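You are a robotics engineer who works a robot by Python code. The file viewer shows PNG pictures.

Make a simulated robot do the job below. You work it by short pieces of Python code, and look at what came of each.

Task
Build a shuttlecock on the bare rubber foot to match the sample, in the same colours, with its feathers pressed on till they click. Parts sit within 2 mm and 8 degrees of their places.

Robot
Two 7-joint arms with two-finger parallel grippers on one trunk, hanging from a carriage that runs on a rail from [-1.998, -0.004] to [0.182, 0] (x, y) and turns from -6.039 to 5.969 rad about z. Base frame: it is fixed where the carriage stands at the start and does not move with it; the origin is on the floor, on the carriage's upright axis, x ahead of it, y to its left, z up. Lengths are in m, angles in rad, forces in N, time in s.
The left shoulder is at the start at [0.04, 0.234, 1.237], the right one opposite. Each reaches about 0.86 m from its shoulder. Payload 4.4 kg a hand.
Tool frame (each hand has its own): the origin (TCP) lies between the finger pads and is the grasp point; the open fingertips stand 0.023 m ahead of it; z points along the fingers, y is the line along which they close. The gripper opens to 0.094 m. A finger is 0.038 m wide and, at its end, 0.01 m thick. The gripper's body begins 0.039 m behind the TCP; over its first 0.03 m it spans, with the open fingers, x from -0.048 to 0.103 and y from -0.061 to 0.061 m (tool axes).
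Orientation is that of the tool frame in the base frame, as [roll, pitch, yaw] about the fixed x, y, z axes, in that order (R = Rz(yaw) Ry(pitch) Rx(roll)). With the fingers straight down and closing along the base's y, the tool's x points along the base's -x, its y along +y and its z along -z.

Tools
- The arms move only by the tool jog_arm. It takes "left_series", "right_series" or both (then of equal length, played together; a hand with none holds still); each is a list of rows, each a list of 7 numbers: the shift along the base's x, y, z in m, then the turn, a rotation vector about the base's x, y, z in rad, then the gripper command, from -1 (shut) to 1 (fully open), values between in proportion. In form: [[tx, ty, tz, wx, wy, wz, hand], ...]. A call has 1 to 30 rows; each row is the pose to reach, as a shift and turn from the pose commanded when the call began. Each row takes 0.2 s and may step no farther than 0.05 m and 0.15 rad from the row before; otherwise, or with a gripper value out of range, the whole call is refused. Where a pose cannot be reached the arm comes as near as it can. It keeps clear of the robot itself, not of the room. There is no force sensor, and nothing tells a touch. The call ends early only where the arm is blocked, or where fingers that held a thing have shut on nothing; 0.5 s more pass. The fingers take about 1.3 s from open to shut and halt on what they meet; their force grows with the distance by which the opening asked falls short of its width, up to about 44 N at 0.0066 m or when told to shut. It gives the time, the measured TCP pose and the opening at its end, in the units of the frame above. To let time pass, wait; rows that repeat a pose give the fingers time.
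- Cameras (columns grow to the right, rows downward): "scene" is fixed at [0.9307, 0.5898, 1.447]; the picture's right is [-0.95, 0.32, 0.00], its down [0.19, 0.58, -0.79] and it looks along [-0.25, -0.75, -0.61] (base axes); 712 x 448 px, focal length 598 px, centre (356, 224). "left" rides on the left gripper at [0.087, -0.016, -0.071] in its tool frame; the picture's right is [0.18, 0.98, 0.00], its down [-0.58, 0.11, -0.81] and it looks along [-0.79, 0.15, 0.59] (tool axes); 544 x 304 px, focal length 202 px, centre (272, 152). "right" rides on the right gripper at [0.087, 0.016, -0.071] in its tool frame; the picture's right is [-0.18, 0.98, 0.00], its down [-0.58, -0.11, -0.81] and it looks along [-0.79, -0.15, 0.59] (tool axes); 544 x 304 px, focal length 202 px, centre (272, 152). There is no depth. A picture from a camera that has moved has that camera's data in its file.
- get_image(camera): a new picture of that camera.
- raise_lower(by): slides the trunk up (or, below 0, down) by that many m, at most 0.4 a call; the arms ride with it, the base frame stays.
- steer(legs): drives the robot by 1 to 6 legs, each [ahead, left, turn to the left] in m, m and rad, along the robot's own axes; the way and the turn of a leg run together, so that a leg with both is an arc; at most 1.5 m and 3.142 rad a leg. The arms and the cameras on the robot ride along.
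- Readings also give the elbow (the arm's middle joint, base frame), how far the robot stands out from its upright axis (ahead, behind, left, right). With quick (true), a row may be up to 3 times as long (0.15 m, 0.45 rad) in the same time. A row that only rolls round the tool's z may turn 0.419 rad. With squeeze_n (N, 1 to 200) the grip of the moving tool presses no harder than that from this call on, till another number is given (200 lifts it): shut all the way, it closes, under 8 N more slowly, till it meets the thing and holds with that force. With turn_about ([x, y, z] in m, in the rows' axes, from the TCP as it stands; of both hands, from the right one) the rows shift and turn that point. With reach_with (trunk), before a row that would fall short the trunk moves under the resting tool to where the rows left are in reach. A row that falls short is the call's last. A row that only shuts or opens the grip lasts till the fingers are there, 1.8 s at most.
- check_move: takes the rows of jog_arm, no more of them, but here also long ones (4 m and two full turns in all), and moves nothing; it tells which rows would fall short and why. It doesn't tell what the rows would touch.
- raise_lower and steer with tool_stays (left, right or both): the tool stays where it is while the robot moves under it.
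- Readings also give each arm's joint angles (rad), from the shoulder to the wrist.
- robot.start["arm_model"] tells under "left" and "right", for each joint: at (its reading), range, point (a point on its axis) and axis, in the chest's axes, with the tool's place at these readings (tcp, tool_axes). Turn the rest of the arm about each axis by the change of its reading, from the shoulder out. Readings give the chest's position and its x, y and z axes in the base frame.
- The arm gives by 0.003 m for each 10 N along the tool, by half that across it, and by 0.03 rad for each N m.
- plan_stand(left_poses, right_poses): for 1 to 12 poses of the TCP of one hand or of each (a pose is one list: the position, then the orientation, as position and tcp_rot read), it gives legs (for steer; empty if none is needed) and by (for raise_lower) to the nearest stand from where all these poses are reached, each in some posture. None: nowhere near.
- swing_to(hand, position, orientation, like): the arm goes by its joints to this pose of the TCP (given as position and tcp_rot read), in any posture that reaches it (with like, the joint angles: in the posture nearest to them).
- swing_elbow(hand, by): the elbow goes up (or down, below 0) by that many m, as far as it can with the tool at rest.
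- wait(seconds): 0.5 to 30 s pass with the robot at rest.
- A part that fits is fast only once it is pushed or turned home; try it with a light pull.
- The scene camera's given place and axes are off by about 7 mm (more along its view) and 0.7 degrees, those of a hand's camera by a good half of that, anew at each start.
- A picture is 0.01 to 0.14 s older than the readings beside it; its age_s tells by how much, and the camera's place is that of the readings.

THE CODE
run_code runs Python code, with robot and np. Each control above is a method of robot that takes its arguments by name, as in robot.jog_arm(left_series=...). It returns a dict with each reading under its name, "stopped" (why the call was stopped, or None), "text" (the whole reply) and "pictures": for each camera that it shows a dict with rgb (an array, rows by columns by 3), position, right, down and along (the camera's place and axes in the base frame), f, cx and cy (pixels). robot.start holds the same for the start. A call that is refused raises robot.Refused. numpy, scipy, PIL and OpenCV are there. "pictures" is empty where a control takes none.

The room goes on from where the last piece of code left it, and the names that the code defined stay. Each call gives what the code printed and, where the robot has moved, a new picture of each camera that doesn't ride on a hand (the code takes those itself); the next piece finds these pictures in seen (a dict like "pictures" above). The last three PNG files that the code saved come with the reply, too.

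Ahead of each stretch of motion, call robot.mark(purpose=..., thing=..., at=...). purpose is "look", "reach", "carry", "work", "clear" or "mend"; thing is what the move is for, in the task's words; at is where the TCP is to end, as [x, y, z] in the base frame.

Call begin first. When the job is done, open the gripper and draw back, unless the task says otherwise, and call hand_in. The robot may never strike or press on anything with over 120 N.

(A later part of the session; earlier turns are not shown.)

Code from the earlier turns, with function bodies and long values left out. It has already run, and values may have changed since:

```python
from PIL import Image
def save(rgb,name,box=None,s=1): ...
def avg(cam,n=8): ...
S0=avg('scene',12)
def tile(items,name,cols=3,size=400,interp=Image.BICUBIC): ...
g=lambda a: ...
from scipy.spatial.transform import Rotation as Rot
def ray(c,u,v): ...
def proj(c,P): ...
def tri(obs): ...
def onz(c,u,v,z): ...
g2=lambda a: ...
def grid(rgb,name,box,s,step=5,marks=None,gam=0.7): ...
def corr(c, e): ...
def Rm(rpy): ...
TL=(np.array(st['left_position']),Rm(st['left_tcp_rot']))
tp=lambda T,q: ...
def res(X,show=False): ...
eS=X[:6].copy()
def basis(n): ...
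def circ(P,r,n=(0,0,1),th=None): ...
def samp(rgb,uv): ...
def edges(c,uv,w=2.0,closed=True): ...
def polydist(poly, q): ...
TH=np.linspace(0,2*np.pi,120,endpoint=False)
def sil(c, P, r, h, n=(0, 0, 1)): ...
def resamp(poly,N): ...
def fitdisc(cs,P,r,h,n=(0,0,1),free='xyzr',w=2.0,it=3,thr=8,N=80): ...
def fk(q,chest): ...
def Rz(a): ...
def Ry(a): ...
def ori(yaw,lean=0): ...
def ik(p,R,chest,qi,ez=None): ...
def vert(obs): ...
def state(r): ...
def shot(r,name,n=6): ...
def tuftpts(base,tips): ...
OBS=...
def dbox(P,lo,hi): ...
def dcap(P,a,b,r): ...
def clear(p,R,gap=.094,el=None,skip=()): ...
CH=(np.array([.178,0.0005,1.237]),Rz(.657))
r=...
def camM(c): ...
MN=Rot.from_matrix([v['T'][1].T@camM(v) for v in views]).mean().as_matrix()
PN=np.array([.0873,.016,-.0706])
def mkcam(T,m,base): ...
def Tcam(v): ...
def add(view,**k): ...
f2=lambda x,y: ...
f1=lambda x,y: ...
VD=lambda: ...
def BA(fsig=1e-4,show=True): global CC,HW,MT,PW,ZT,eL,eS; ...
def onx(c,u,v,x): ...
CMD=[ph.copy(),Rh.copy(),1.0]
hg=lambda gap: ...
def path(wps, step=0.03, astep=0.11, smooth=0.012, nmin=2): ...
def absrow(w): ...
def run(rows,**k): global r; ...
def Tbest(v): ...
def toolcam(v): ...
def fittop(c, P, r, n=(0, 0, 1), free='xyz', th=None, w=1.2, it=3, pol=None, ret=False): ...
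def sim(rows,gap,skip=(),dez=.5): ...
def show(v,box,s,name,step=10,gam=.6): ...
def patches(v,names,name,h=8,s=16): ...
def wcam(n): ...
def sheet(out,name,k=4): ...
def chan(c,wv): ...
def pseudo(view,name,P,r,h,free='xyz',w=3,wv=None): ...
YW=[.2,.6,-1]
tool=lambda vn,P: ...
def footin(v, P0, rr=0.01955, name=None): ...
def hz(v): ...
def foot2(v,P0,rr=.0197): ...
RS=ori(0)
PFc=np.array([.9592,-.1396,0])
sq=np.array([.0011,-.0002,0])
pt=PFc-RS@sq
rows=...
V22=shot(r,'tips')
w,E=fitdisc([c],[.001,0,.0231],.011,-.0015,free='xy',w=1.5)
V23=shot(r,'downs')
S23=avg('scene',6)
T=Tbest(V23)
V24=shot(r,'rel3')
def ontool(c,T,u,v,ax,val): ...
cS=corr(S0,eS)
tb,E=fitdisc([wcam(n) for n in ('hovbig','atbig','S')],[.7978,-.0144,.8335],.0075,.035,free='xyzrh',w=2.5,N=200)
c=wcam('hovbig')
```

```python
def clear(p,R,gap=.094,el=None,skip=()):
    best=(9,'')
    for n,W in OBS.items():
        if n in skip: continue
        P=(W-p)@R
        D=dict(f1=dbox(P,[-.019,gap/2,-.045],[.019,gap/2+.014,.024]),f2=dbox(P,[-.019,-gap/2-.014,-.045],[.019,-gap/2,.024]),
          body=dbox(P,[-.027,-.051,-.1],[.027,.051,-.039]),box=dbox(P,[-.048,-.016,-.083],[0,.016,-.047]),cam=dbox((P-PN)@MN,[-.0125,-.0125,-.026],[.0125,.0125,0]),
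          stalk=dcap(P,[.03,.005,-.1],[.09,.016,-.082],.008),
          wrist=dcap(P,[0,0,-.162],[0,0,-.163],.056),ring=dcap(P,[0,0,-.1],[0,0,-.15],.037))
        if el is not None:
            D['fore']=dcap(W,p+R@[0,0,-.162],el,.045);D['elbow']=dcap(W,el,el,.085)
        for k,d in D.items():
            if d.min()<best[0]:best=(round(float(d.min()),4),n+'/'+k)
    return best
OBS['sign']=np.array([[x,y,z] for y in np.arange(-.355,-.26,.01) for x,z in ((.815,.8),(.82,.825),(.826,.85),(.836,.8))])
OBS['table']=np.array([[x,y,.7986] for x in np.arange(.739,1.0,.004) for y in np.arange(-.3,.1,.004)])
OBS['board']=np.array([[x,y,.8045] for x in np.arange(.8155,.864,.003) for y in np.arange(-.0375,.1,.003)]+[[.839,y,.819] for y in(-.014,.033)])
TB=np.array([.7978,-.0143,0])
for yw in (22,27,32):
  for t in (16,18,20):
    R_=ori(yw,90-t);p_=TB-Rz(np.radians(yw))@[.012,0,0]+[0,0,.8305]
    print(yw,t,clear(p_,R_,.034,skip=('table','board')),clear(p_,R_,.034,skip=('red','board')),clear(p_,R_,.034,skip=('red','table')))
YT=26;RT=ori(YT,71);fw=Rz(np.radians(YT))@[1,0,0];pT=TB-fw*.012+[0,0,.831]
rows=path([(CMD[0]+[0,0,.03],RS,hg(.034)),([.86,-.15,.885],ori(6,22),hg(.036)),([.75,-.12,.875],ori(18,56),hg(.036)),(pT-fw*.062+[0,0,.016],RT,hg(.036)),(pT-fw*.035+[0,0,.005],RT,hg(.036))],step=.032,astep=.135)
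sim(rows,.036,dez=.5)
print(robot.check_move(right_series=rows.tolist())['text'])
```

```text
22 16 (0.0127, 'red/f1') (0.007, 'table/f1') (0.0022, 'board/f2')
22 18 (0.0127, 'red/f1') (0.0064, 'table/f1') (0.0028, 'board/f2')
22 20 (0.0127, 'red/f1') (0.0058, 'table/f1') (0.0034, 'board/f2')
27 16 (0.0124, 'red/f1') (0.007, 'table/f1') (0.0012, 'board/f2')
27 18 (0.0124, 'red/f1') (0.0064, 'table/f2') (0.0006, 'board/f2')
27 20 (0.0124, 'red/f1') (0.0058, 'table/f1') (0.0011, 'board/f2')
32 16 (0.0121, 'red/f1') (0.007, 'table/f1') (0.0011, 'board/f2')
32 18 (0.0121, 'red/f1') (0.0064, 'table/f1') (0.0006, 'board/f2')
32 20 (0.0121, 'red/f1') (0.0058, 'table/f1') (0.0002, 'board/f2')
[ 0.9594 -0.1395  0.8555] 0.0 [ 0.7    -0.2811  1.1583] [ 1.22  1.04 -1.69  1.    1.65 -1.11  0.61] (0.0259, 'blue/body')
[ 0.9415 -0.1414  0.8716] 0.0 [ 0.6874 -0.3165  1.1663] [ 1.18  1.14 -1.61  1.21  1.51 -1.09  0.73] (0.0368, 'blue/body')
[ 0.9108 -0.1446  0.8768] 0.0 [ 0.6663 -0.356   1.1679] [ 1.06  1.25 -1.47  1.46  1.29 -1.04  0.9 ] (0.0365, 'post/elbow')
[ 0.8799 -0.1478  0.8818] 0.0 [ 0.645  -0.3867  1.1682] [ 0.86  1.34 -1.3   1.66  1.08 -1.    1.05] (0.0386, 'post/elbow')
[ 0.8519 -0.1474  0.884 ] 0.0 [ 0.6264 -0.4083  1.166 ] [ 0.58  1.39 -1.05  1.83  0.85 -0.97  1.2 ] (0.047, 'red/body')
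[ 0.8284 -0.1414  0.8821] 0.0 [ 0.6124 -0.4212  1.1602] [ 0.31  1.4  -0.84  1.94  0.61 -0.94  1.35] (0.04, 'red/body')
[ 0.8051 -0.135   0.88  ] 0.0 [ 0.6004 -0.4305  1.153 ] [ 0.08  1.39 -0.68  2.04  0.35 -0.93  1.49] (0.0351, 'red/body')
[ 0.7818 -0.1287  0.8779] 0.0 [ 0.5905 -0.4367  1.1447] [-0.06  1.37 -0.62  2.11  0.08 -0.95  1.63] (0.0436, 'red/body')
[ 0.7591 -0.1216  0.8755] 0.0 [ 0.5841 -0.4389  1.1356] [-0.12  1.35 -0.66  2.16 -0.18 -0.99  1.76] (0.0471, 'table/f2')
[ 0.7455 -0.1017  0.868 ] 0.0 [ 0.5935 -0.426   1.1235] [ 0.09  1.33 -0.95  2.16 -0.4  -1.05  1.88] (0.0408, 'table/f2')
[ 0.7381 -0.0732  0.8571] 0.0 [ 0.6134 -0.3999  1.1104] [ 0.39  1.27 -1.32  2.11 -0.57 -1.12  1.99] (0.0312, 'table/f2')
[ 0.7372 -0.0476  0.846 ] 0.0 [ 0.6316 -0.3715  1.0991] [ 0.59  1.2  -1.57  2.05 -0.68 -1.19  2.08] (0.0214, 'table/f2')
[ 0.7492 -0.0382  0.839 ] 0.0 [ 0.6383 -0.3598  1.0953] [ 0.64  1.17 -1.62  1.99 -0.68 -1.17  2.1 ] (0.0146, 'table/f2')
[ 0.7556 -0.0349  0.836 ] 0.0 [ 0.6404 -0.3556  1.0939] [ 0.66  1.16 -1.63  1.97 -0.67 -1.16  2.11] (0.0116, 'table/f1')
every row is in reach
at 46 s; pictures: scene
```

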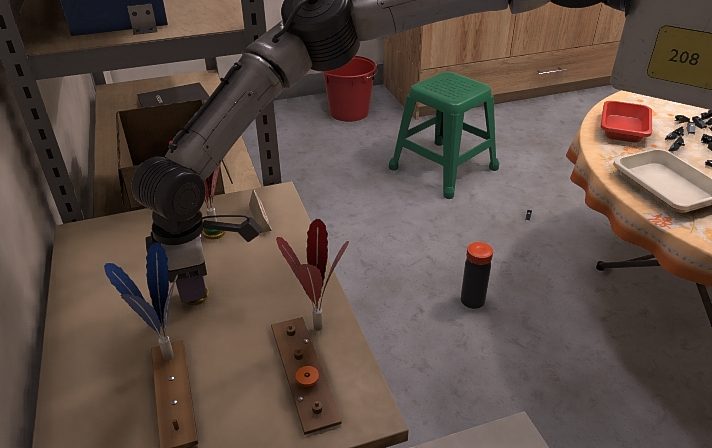

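```python
YT=22;RT=ori(YT,71);fw=Rz(np.radians(YT))@[1,0,0];pT=TB-fw*.012+[0,0,.831]
G=hg(.03)
rows=path([(CMD[0]+[0,0,.03],RS,G),([.86,-.15,.885],ori(5,22),G),([.75,-.115,.875],ori(15,56),G),(pT-fw*.062+[0,0,.016],RT,G),(pT-fw*.032+[0,0,.005],RT,G)],step=.032,astep=.135)
print(min(clear(*absrow(w),.03) for w in rows),robot.check_move(right_series=rows.tolist())['text'])
robot.mark(purpose='reach',thing='red feathers',at=pT.tolist())
run(rows)
V25=shot(r,'pretuft');S25=avg('scene',8);print(Tcam(V25)[0],fk(V25['q'],CH)[0])
c=mkcam(Tbest(V25),MT,V25)
tb,E=fitdisc([c],[.7978,-.0143,.8335],.007,.035,free='xy',w=3,N=200);print(tb)
grid(V25['rgb'],'r.png',(0,0,544,304),2.4,20,E);
```

```text
(0.0116, 'table/f1') every row is in reach
stopped None t 49.5 cmd [ 0.757  -0.0308  0.836 ] read [ 0.7581 -0.0303  0.8357] drot [ 0.0041 -0.0036 -0.0022] gap 0.0302 elbow [0.669, -0.3277, 1.1084] chest [0.1793, 0.0001, 1.2373] q [0.902, 1.101, -1.922, 1.965, -0.585, -1.307, 2.201]
[ 0.7583 -0.0301  0.8363] [ 0.7564 -0.0307  0.8353]
{'x': 0.79564, 'y': -0.01543, 'z': 0.8335, 'r': 0.007, 'h': 0.035, 'a': 0.0, 'b': 0.0, 'rms': 0.38514}
at 49 s; pictures: scene, r.png
```

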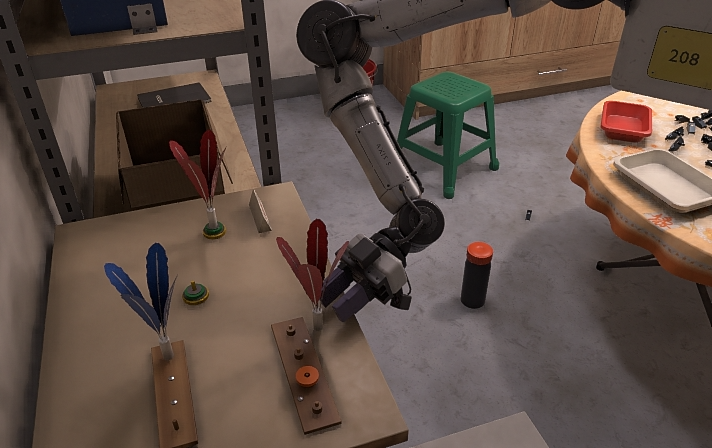

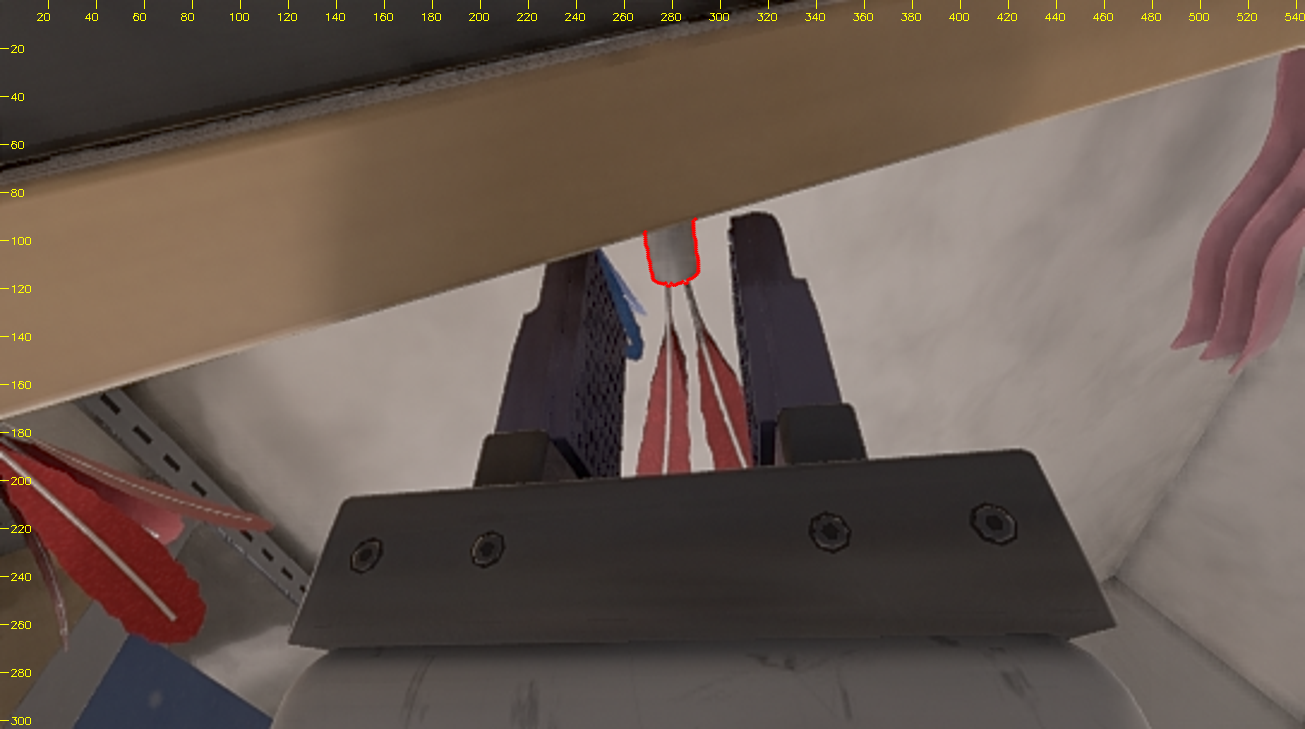

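```python
OBS['edge']=np.array([[.739,y,z] for z in np.arange(.765,.8,.004) for y in np.arange(-.3,.18,.004)])
FL=Rot.from_rotvec([0,0,np.pi]).as_matrix()
for yw in (22,26,30):
  for t in (16,18,20):
    R_=ori(yw,90-t)@FL;p_=TB-Rz(np.radians(yw))@[.013,0,0]+[0,0,.8315]
    print(yw,t,clear(p_,R_,.03,skip=('table','board','edge')),clear(p_,R_,.03,skip=('red','board')),clear(p_,R_,.03,skip=('red','table','edge')))
q=np.array(r['right_joint angles']);a,b,P,A=fk(q,CH);print('axis7 . toolz',A[6]@b[:,2])
sg=-np.sign(A[6]@b[:,2])
ang=np.array([0,0,.3,.7,1.1,1.5,1.9,2.3,2.7,3.0,np.pi-1e-4]);bk=np.array([.012,.022]+[.022]*9)
for a_,b_ in zip(ang,bk):
    p_,R_=absrow(np.r_[-fw*b_,RT[:,2]*sg*a_]);print(round(a_,2),p_+R_@PN,clear(p_,R_,.03))
```

```text
22 16 (0.0094, 'red/cam') (0.0013, 'table/box') (0.0036, 'board/f1')
22 18 (0.0054, 'red/cam') (0.003, 'table/box') (0.0041, 'board/f1')
22 20 (0.0015, 'red/cam') (0.0052, 'table/box') (0.0047, 'board/f1')
26 16 (0.0081, 'red/cam') (0.0001, 'table/box') (0.0023, 'board/f1')
26 18 (0.0041, 'red/cam') (0.0018, 'table/box') (0.0023, 'board/f1')
26 20 (0.0001, 'red/cam') (0.0039, 'table/box') (0.0028, 'board/f1')
30 16 (0.0069, 'red/cam') (0.0, 'table/box') (0.0022, 'board/f1')
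30 18 (0.0029, 'red/cam') (0.0018, 'table/box') (0.0015, 'board/f1')
30 20 (0.0, 'red/cam') (0.0039, 'table/box') (0.0012, 'board/f1')
axis7 . toolz 1.0000004999998742
0.0 [ 0.6516 -0.0561  0.7764] (0.0116, 'table/f1')
0.0 [ 0.6424 -0.0598  0.7764] (0.0116, 'table/f1')
0.3 [ 0.652  -0.0845  0.7757] (0.0048, 'table/f1')
0.7 [ 0.6679 -0.1142  0.7861] (0.0002, 'table/f1')
1.1 [ 0.6849 -0.136   0.8081] (0.0, 'table/f1')
1.5 [ 0.7002 -0.1464  0.8381] (0.0014, 'table/f1')
1.9 [ 0.7115 -0.1438  0.8714] (0.0, 'table/f1')
2.3 [ 0.717  -0.1286  0.9027] (0.0, 'table/f1')
2.7 [ 0.7159 -0.1032  0.9271] (0.002, 'table/f1')
3.0 [ 0.7107 -0.0799  0.9386] (0.0082, 'table/f1')
3.14 [ 0.7071 -0.0682  0.9415] (0.0116, 'table/f1')
at 49 s; pictures: none, as the robot has not moved
```

```python
ang=np.array([.1,.42,.82,1.22,1.62,2.02,2.42,2.82,3.08,np.pi-1e-3]);u=np.array([.5,.9,1,1,1,1,1,1,1,1])
rows=np.array([np.r_[(-fw*.03+[0,0,.02])*u_,RT[:,2]*sg*a_,CMD[2]] for a_,u_ in zip(ang,u)])
print(min(clear(*absrow(w),.03) for w in rows),robot.check_move(right_series=rows.tolist())['text'])
robot.mark(purpose='mend',thing='red feathers',at=(CMD[0]+rows[-1,:3]).tolist())
try: run(rows)
except robot.Refused as e:
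    print('refused',e)
    ang=np.array([.1,.24,.64,1.04,1.44,1.84,2.24,2.64,3.0,np.pi-1e-3]);u=np.array([.5,1,1,1,1,1,1,1,1,1])
    rows=np.array([np.r_[(-fw*.03+[0,0,.02])*u_,RT[:,2]*sg*a_,CMD[2]] for a_,u_ in zip(ang,u)]);run(rows)
V26=shot(r,'pretuft2');S26=avg('scene',8);print(Tcam(V26)[0],fk(V26['q'],CH)[0])
c=mkcam(Tbest(V26),MT,V26)
tb,E=fitdisc([c],[.7978,-.0143,.8335],.007,.035,free='xy',w=3,N=200);print(tb)
grid(V26['rgb'],'r.png',(0,0,544,304),2.4,20,E);
```

```text
(0.0172, 'table/f1') every row is in reach
refused row 2 steps farther than a row can; nothing moved
stopped None t 51.9 cmd [ 0.7292 -0.042   0.856 ] read [ 0.729  -0.0399  0.8567] drot [-0.0029 -0.001   0.0001] gap 0.0302 elbow [0.6763, -0.322, 1.1311] chest [0.1794, 0.0002, 1.2379] q [1.063, 1.112, -2.143, 2.089, -0.571, -1.428, -0.911]
[ 0.7289 -0.0404  0.8557] [ 0.7286 -0.0408  0.856 ]
{'x': 0.79587, 'y': -0.01474, 'z': 0.8335, 'r': 0.007, 'h': 0.035, 'a': 0.0, 'b': 0.0, 'rms': 0.19784}
at 52 s; pictures: scene, r.png
```

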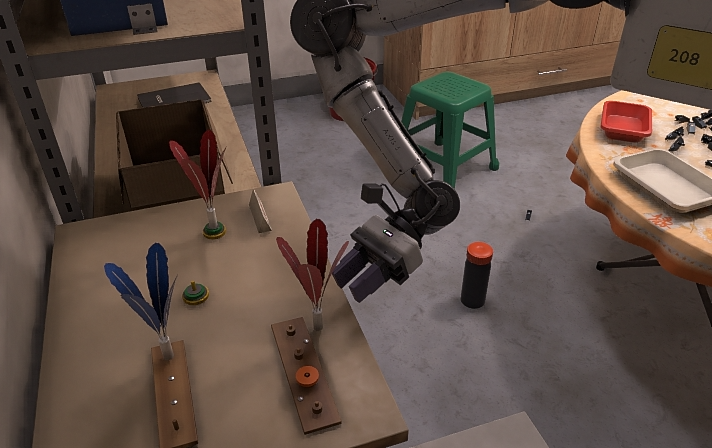

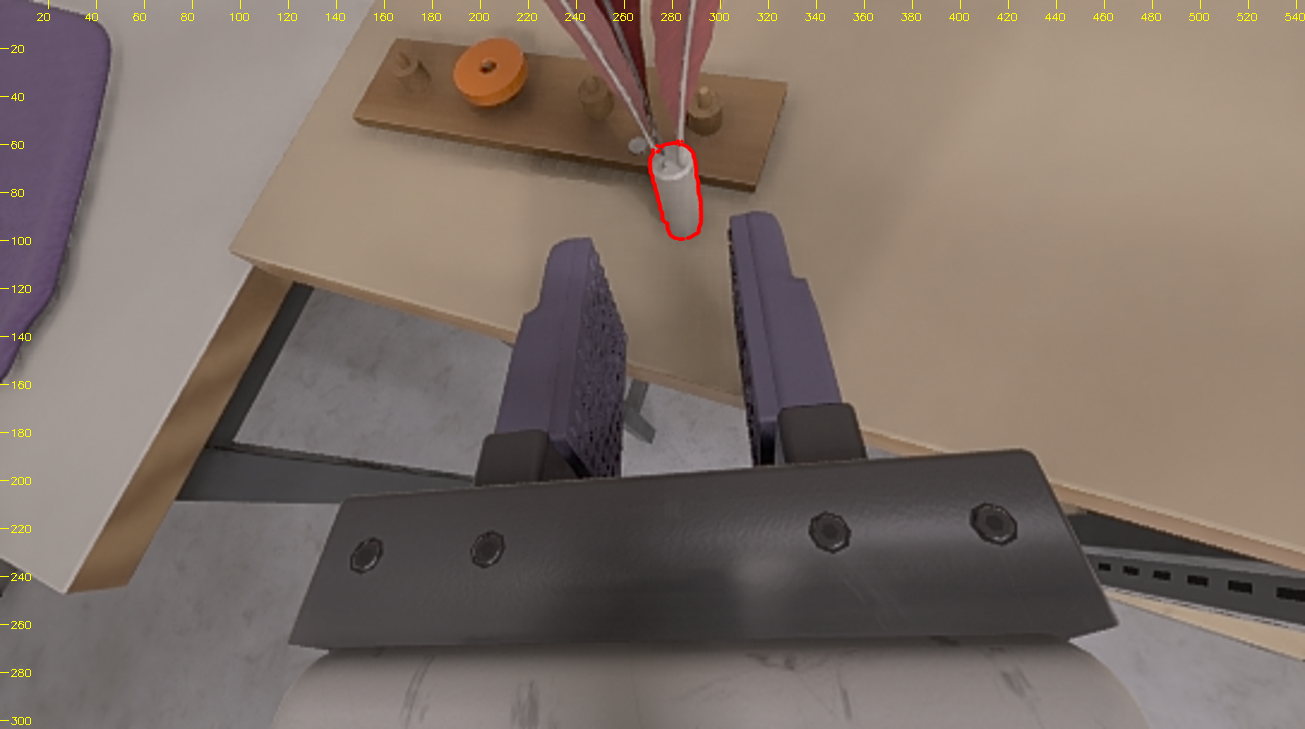

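```python
RT2=ori(22,73)@FL
TBc=np.array([.7966,-.0152,0]);pT=TBc-fw*.0135+[0,0,.832]
rows=path([(pT-fw*.025+[0,0,.005],RT2,CMD[2]),(pT,RT2,CMD[2])],step=.016,smooth=.008)
print([clear(*absrow(w),.03) for w in rows])
robot.mark(purpose='reach',thing='red feathers',at=pT.tolist())
run(rows)
V27=shot(r,'attuft');S27=avg('scene',8);print(Tcam(V27)[0],fk(V27['q'],CH)[0])
c=mkcam(Tbest(V27),MT,V27)
tb,E=fitdisc([c],[.7962,-.0147,.8335],.007,.035,free='xy',w=3,N=200);print(tb)
T=c['T'];print(T[1].T@(np.array([tb['x'],tb['y'],.8335])-T[0]),T[1].T@(np.array([tb['x'],tb['y'],.7986])-T[0]))
grid(V27['rgb'],'l.png',(0,0,544,304),2.4,20);
grid(V27['rgb'],'r.png',(230,90,340,190),10,10,E);
```

```text
[(0.0263, 'red/f2'), (0.0196, 'red/f2'), (0.0127, 'red/f2'), (0.0107, 'table/f1'), (0.0074, 'table/box'), (0.004, 'table/box')]
stopped None t 53.3 cmd [ 0.7841 -0.0203  0.832 ] read [ 0.7852 -0.0206  0.8328] drot [-0.0014  0.0071 -0.0036] gap 0.0302 elbow [0.684, -0.2979, 1.1199] chest [0.1793, 0.0001, 1.2379] q [1.059, 1.04, -2.094, 1.874, -0.555, -1.304, -0.843]
[ 0.7841 -0.0209  0.8301] [ 0.7846 -0.0209  0.8314]
{'x': 0.79702, 'y': -0.01523, 'z': 0.8335, 'r': 0.007, 'h': 0.035, 'a': 0.0, 'b': 0.0, 'rms': 0.19041}
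[ 0.006  -0.0005  0.0123] [-0.0273 -0.0005  0.0227]
at 53 s; pictures: scene, l.png, r.png
```

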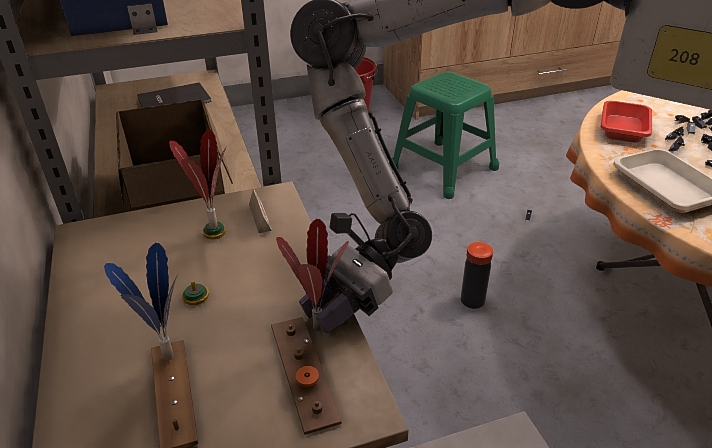

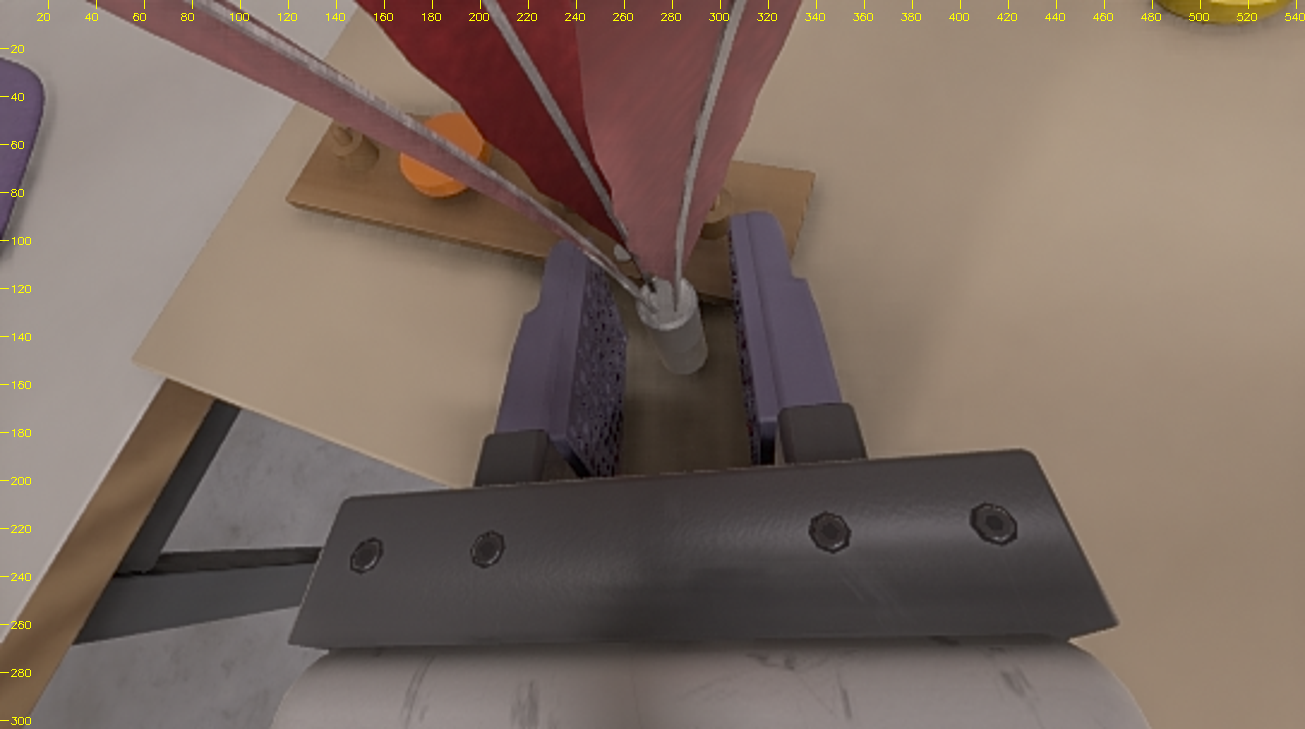

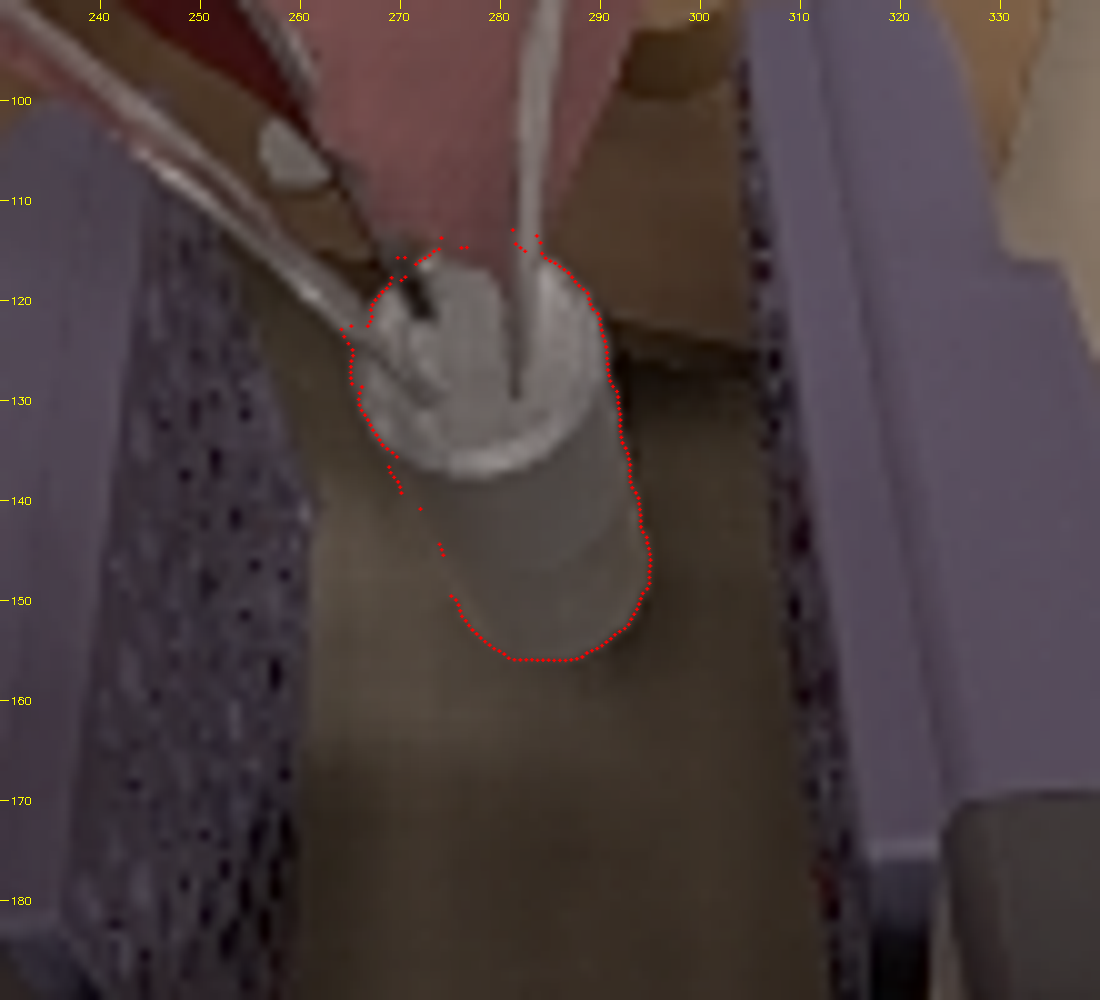

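```python
run([[0,0,0,0,0,0,-1]],squeeze_n=40)
V28=shot(r,'griptuft');S28=avg('scene',8);print(Tcam(V28)[0],fk(V28['q'],CH)[0])
a=grid(V27['rgb'],None,(245,95,315,175),10,10,gam=.5);b=grid(V28['rgb'],None,(245,95,315,175),10,10,[E[0][::4]],gam=.5)
Image.fromarray(np.hstack([a,b])).save('r.png')
grid((V27['rgb']+V28['rgb'])/2,'l.png',(0,0,544,304),2.4,20);
a=grid(S0['rgb'],None,(265,205,365,345),5,10);b=grid(S28['rgb'],None,(265,205,365,345),5,10)
Image.fromarray(np.hstack([a,b])).save('a.png')
```

```text
stopped None t 54.1 cmd [ 0.7841 -0.0203  0.832 ] read [ 0.7852 -0.0205  0.8329] drot [-0.001  -0.0003 -0.0034] gap 0.0125 elbow [0.6819, -0.2956, 1.1178] chest [0.1793, 0.0, 1.2379] q [1.058, 1.038, -2.093, 1.874, -0.557, -1.307, -0.845]
[ 0.7836 -0.019   0.8306] [ 0.7842 -0.0199  0.8317]
at 54 s; pictures: scene, r.png, l.png, a.png
```

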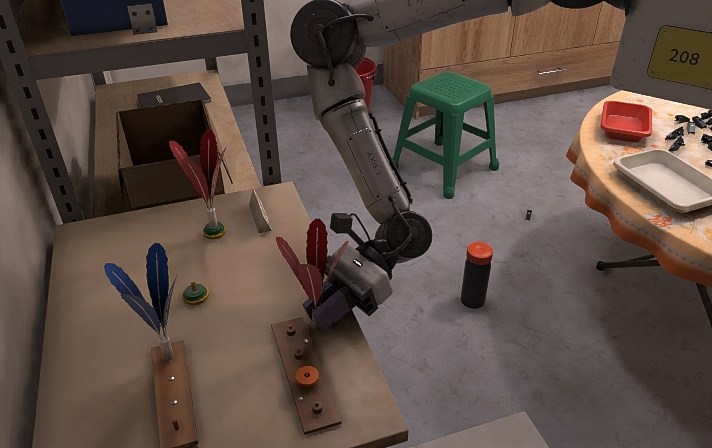

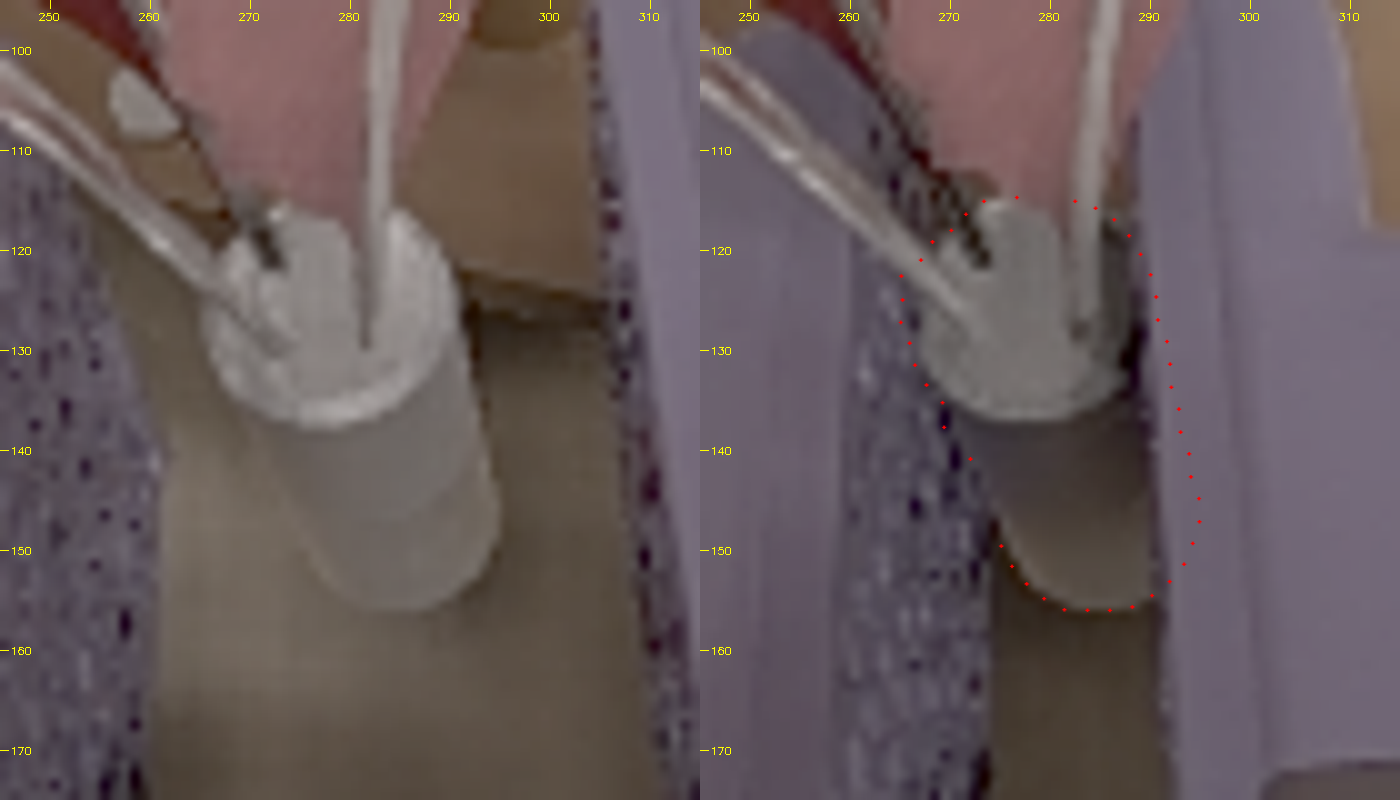

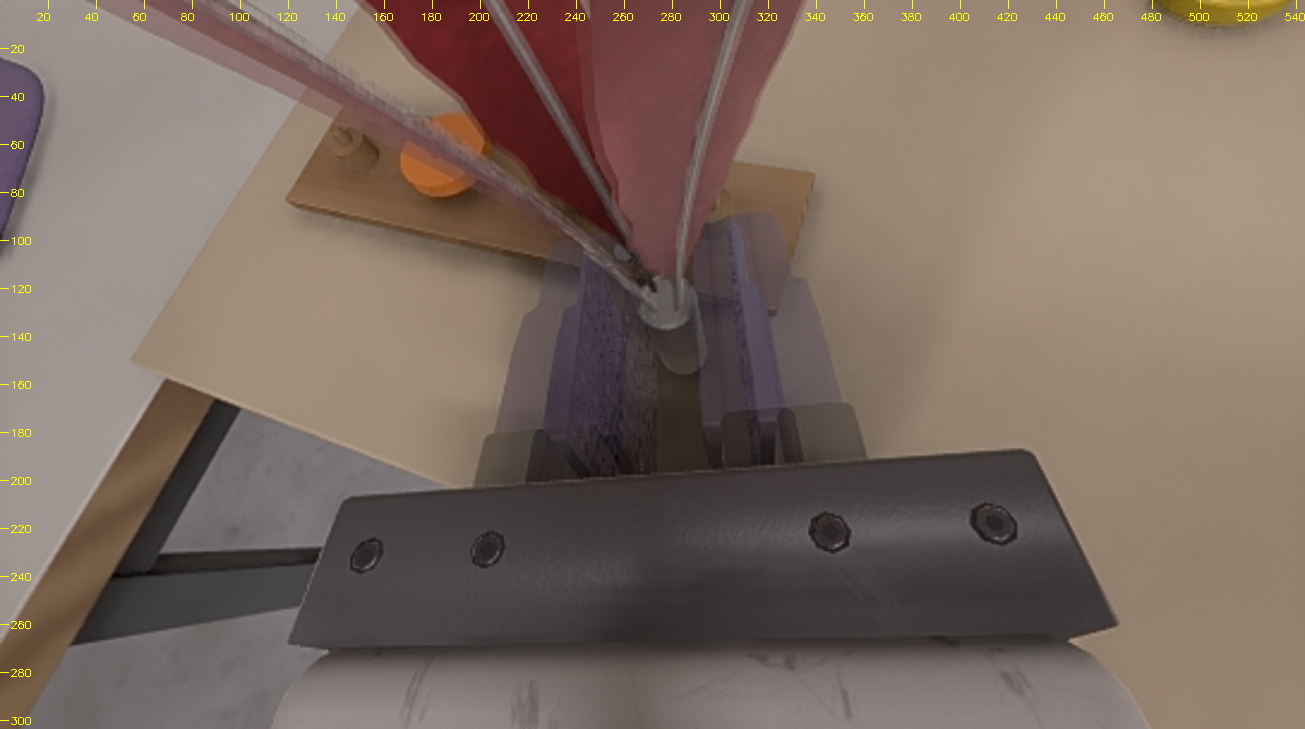

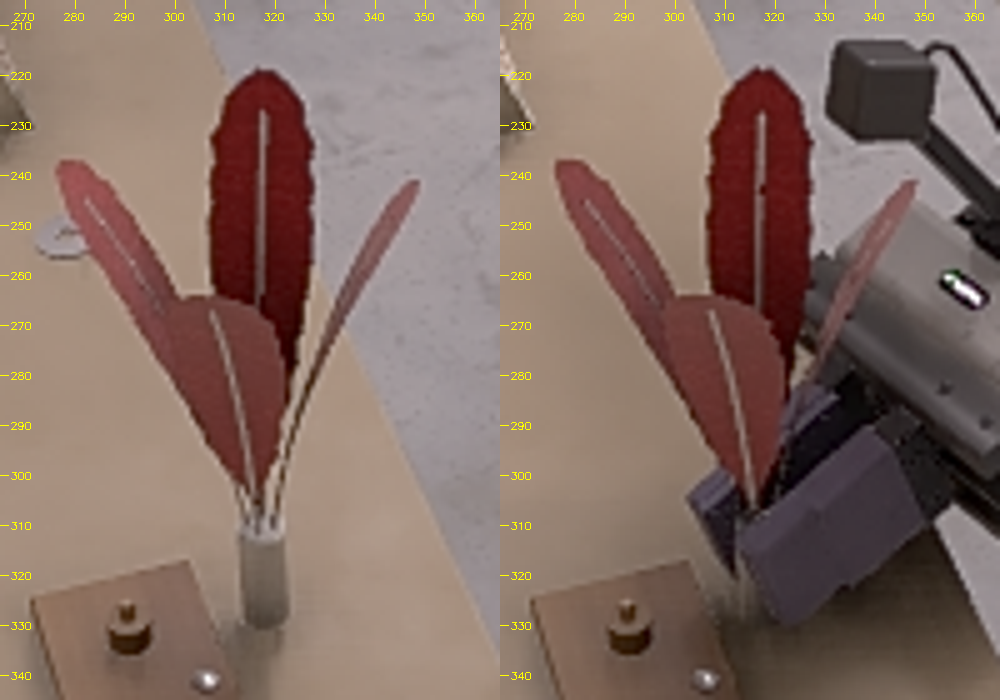

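```python
T=Tbest(V28);REDT=(OBS['red']-T[0])@T[1];redW=OBS.pop('red')
def tuftclear(p,R):
    W=p+REDT@R.T
    return min((round(float(np.linalg.norm(W[:,None]-OBS[k][None],axis=2).min()),3),k) for k in('blue','sample'))
tq=np.array([-.0273,-.0003,.0227])
pF=np.array([.9595,-.1394,.8148])-RT2@tq;pF[2]=.832+.0162;print(pF)
lf=Rz(np.radians(22))@[0,1,0]
pm=pF-fw*.03+lf*.052+[0,0,.027]
rows=path([(CMD[0]+[0,0,.043],RT2,-1),(pm,RT2,-1)],step=.024,smooth=.008)
print([(clear(*absrow(w),.014),tuftclear(*absrow(w))) for w in rows])
for s_ in (0,.3,.6,1): 
    p_=pm+(pF+[0,0,.022]-pm)*s_;print(clear(p_,RT2,.014),tuftclear(p_,RT2))
print(clear(pF-[0,0,.005],RT2,.014,np.array([.66,-.34,1.12])),tuftclear(pF,RT2))
robot.mark(purpose='carry',thing='red feathers',at=pF.tolist())
run(rows)
V29=shot(r,'midtuft');S29=avg('scene',8);print(Tcam(V29)[0],fk(V29['q'],CH)[0])
grid(V29['rgb'],'l.png',(0,0,544,304),2.4,20);
```

```text
[ 0.9469 -0.1448  0.8482]
[((0.0141, 'table/box'), (0.127, 'blue')), ((0.0355, 'table/box'), (0.128, 'blue')), ((0.0422, 'board/f1'), (0.12, 'blue')), ((0.0353, 'board/f2'), (0.106, 'blue')), ((0.0347, 'board/f2'), (0.094, 'blue')), ((0.0444, 'table/box'), (0.08, 'blue')), ((0.0444, 'table/box'), (0.068, 'blue')), ((0.0444, 'table/box'), (0.056, 'blue')), ((0.0444, 'table/box'), (0.047, 'blue')), ((0.0444, 'table/box'), (0.044, 'blue'))]
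(0.0444, 'table/box') (0.044, 'blue')
(0.0429, 'table/box') (0.037, 'blue')
(0.0414, 'table/box') (0.036, 'blue')
(0.0367, 'sample/body') (0.04, 'blue')
(0.0124, 'table/box') (0.032, 'blue')
stopped None t 56.4 cmd [ 0.8996 -0.1078  0.8752] read [ 0.8991 -0.1087  0.8755] drot [-0.0005 -0.0001 -0.0015] gap 0.0125 elbow [0.6684, -0.3569, 1.1732] chest [0.1793, -0.0001, 1.2373] q [1.21, 1.253, -2.105, 1.698, -0.639, -0.906, -0.723]
[ 0.8996 -0.1084  0.874 ] [ 0.8994 -0.1076  0.8755]
at 56 s; pictures: scene, l.png
```

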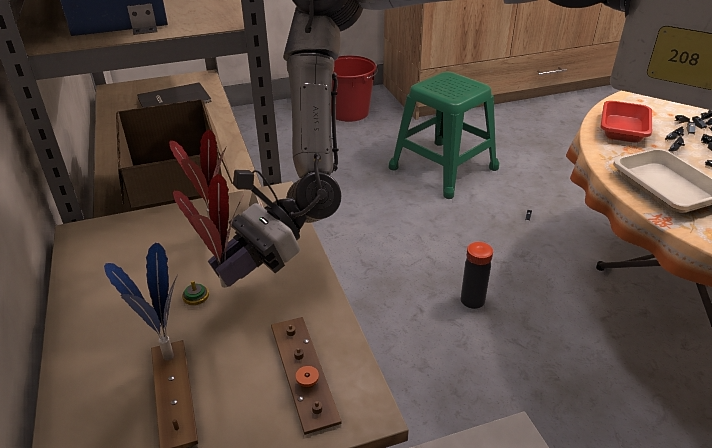

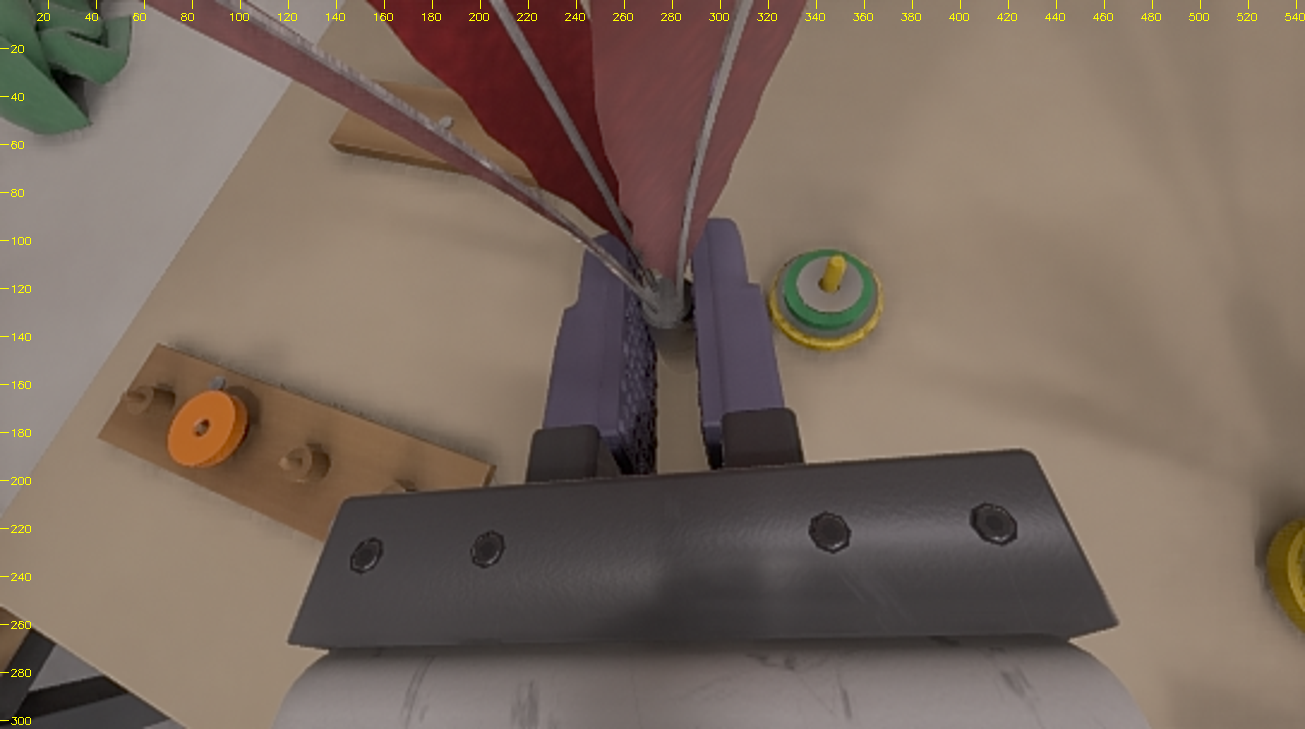

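```python
c=mkcam(Tbest(V29),MT,V29);T=c['T']
f,E=fitdisc([chan(c,YW)],[.9595,-.139,.8059],.0197,.0062,free='xy',w=2.5,thr=14,N=160);print('foot',f)
w=fittop(c,[f['x'],f['y'],.8148],.011,free='xy',w=1.5);print('small washer',w)
print('tube mouth',tp(T,tq))
a=grid(V29['rgb'],None,(315,95,375,155),12,5,[E[0][::3],proj(c,circ([f['x'],f['y'],.8308],.0017,th=TH[::15]))],gam=.6)
b=grid(V29['rgb'],None,(250,105,310,165),12,5,[proj(c,circ(tp(T,tq),.007,th=TH[::6])),proj(c,circ(tp(T,tq)+[0,0,.0349],.007,th=TH[::6]))],gam=.5)
Image.fromarray(np.hstack([b,a])).save('r.png')
patches(V29,['b1','b2','b4','orange','screw'],'a.png')
patches(V26,['b1','b4','orange','screw2','rtube'],'l.png')
```

```text
foot {'x': 0.95871, 'y': -0.13926, 'z': 0.8059, 'r': 0.0197, 'h': 0.0062, 'a': 0.0, 'b': 0.0, 'rms': 0.19698}
small washer {'x': 0.95847, 'y': -0.13893, 'z': 0.8148, 'r': 0.011, 'a': 0.0, 'b': 0.0, 'mad': 0.0802, 'n': 120.0}
tube mouth [ 0.9119 -0.1032  0.842 ]
b1 64.7 142.3 origin 57 134
b2 136.6 58.2 origin 129 50
b4 204.0 192.5 origin 196 185
orange 83.1 177.1 origin 75 169
screw 89.1 159.2 origin 81 151
b1 164.9 14.7 origin 157 7
b4 329.1 33.0 origin 321 25
orange 203.5 26.3 origin 195 18
screw2 265.8 59.5 origin 258 52
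rtube 279.8 65.8 origin 272 58
at 56 s; pictures: r.png, a.png, l.png
```

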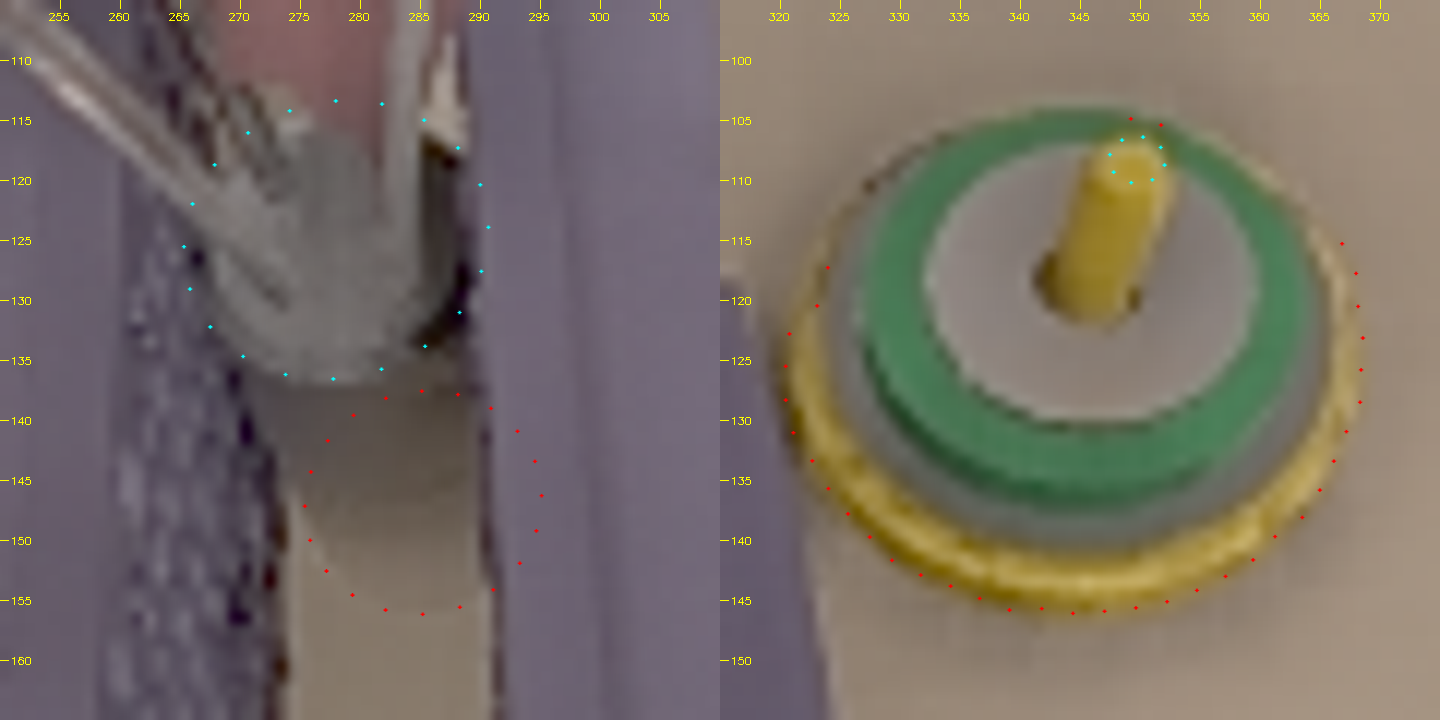

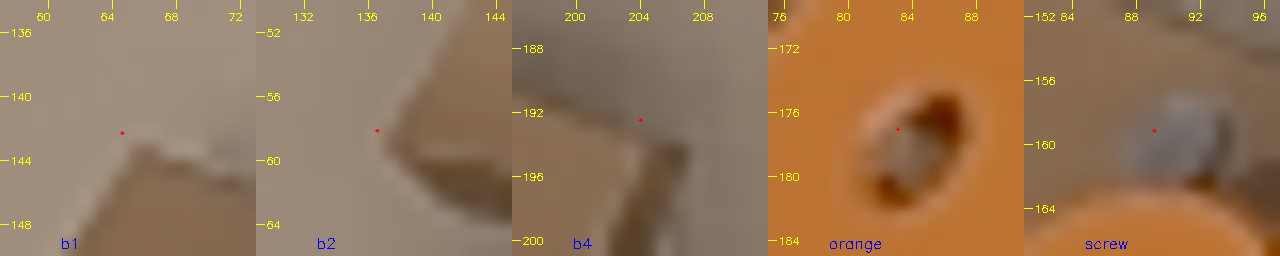

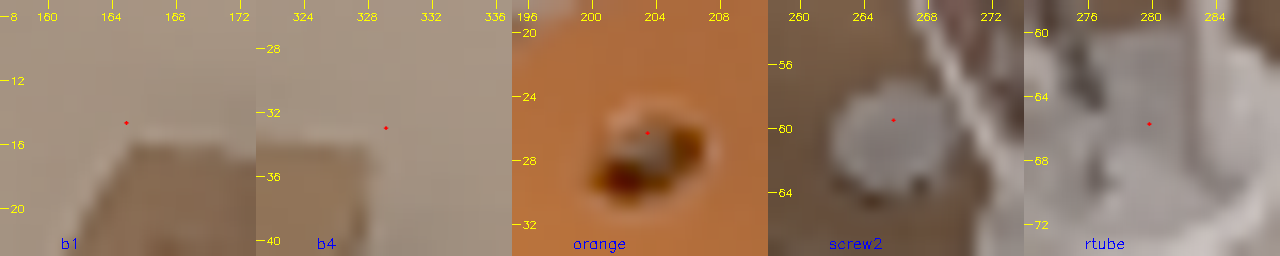

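```python
PFv=np.array([.9586,-.1392,0])
tgt=CMD[0]+[.0468,-.036,-.0072]
run(path([(tgt+[-.002,.0015,.005],RT2,-1),(tgt,RT2,-1)],step=.018,smooth=.004))
V30=shot(r,'tipt');S30=avg('scene',8);print(Tcam(V30)[0],fk(V30['q'],CH)[0])
c=mkcam(Tbest(V30),MT,V30);T=c['T'];print('mouth',tp(T,tq))
def stackpts(c,P):
    return [proj(c,circ([P[0],P[1],z],rr,th=TH[::2])) for z,rr in((.7997,.0197),(.8083,.018),(.8133,.015),(.8148,.011))]
grid(V30['rgb'],'l.png',(0,0,544,304),2.4,20);
a=grid(V30['rgb'],None,(255,120,315,195),11,5,stackpts(c,PFv),gam=.5);b=grid(V30['rgb'],None,(255,120,315,195),11,5,gam=.5)
Image.fromarray(np.hstack([b,a])).save('r.png')
grid(S30['rgb'],'a.png',(165,245,235,315),12,10);
```

```text
stopped None t 58.2 cmd [ 0.9464 -0.1438  0.868 ] read [ 0.9469 -0.144   0.8673] drot [-0.001  -0.0003 -0.0024] gap 0.0125 elbow [0.6667, -0.3568, 1.1654] chest [0.1793, -0.0001, 1.2373] q [1.176, 1.25, -2.07, 1.506, -0.75, -0.763, -0.569]
[ 0.9464 -0.143   0.8666] [ 0.9466 -0.1439  0.868 ]
mouth [ 0.9593 -0.1381  0.8342]
at 58 s; pictures: scene, l.png, r.png, a.png
```

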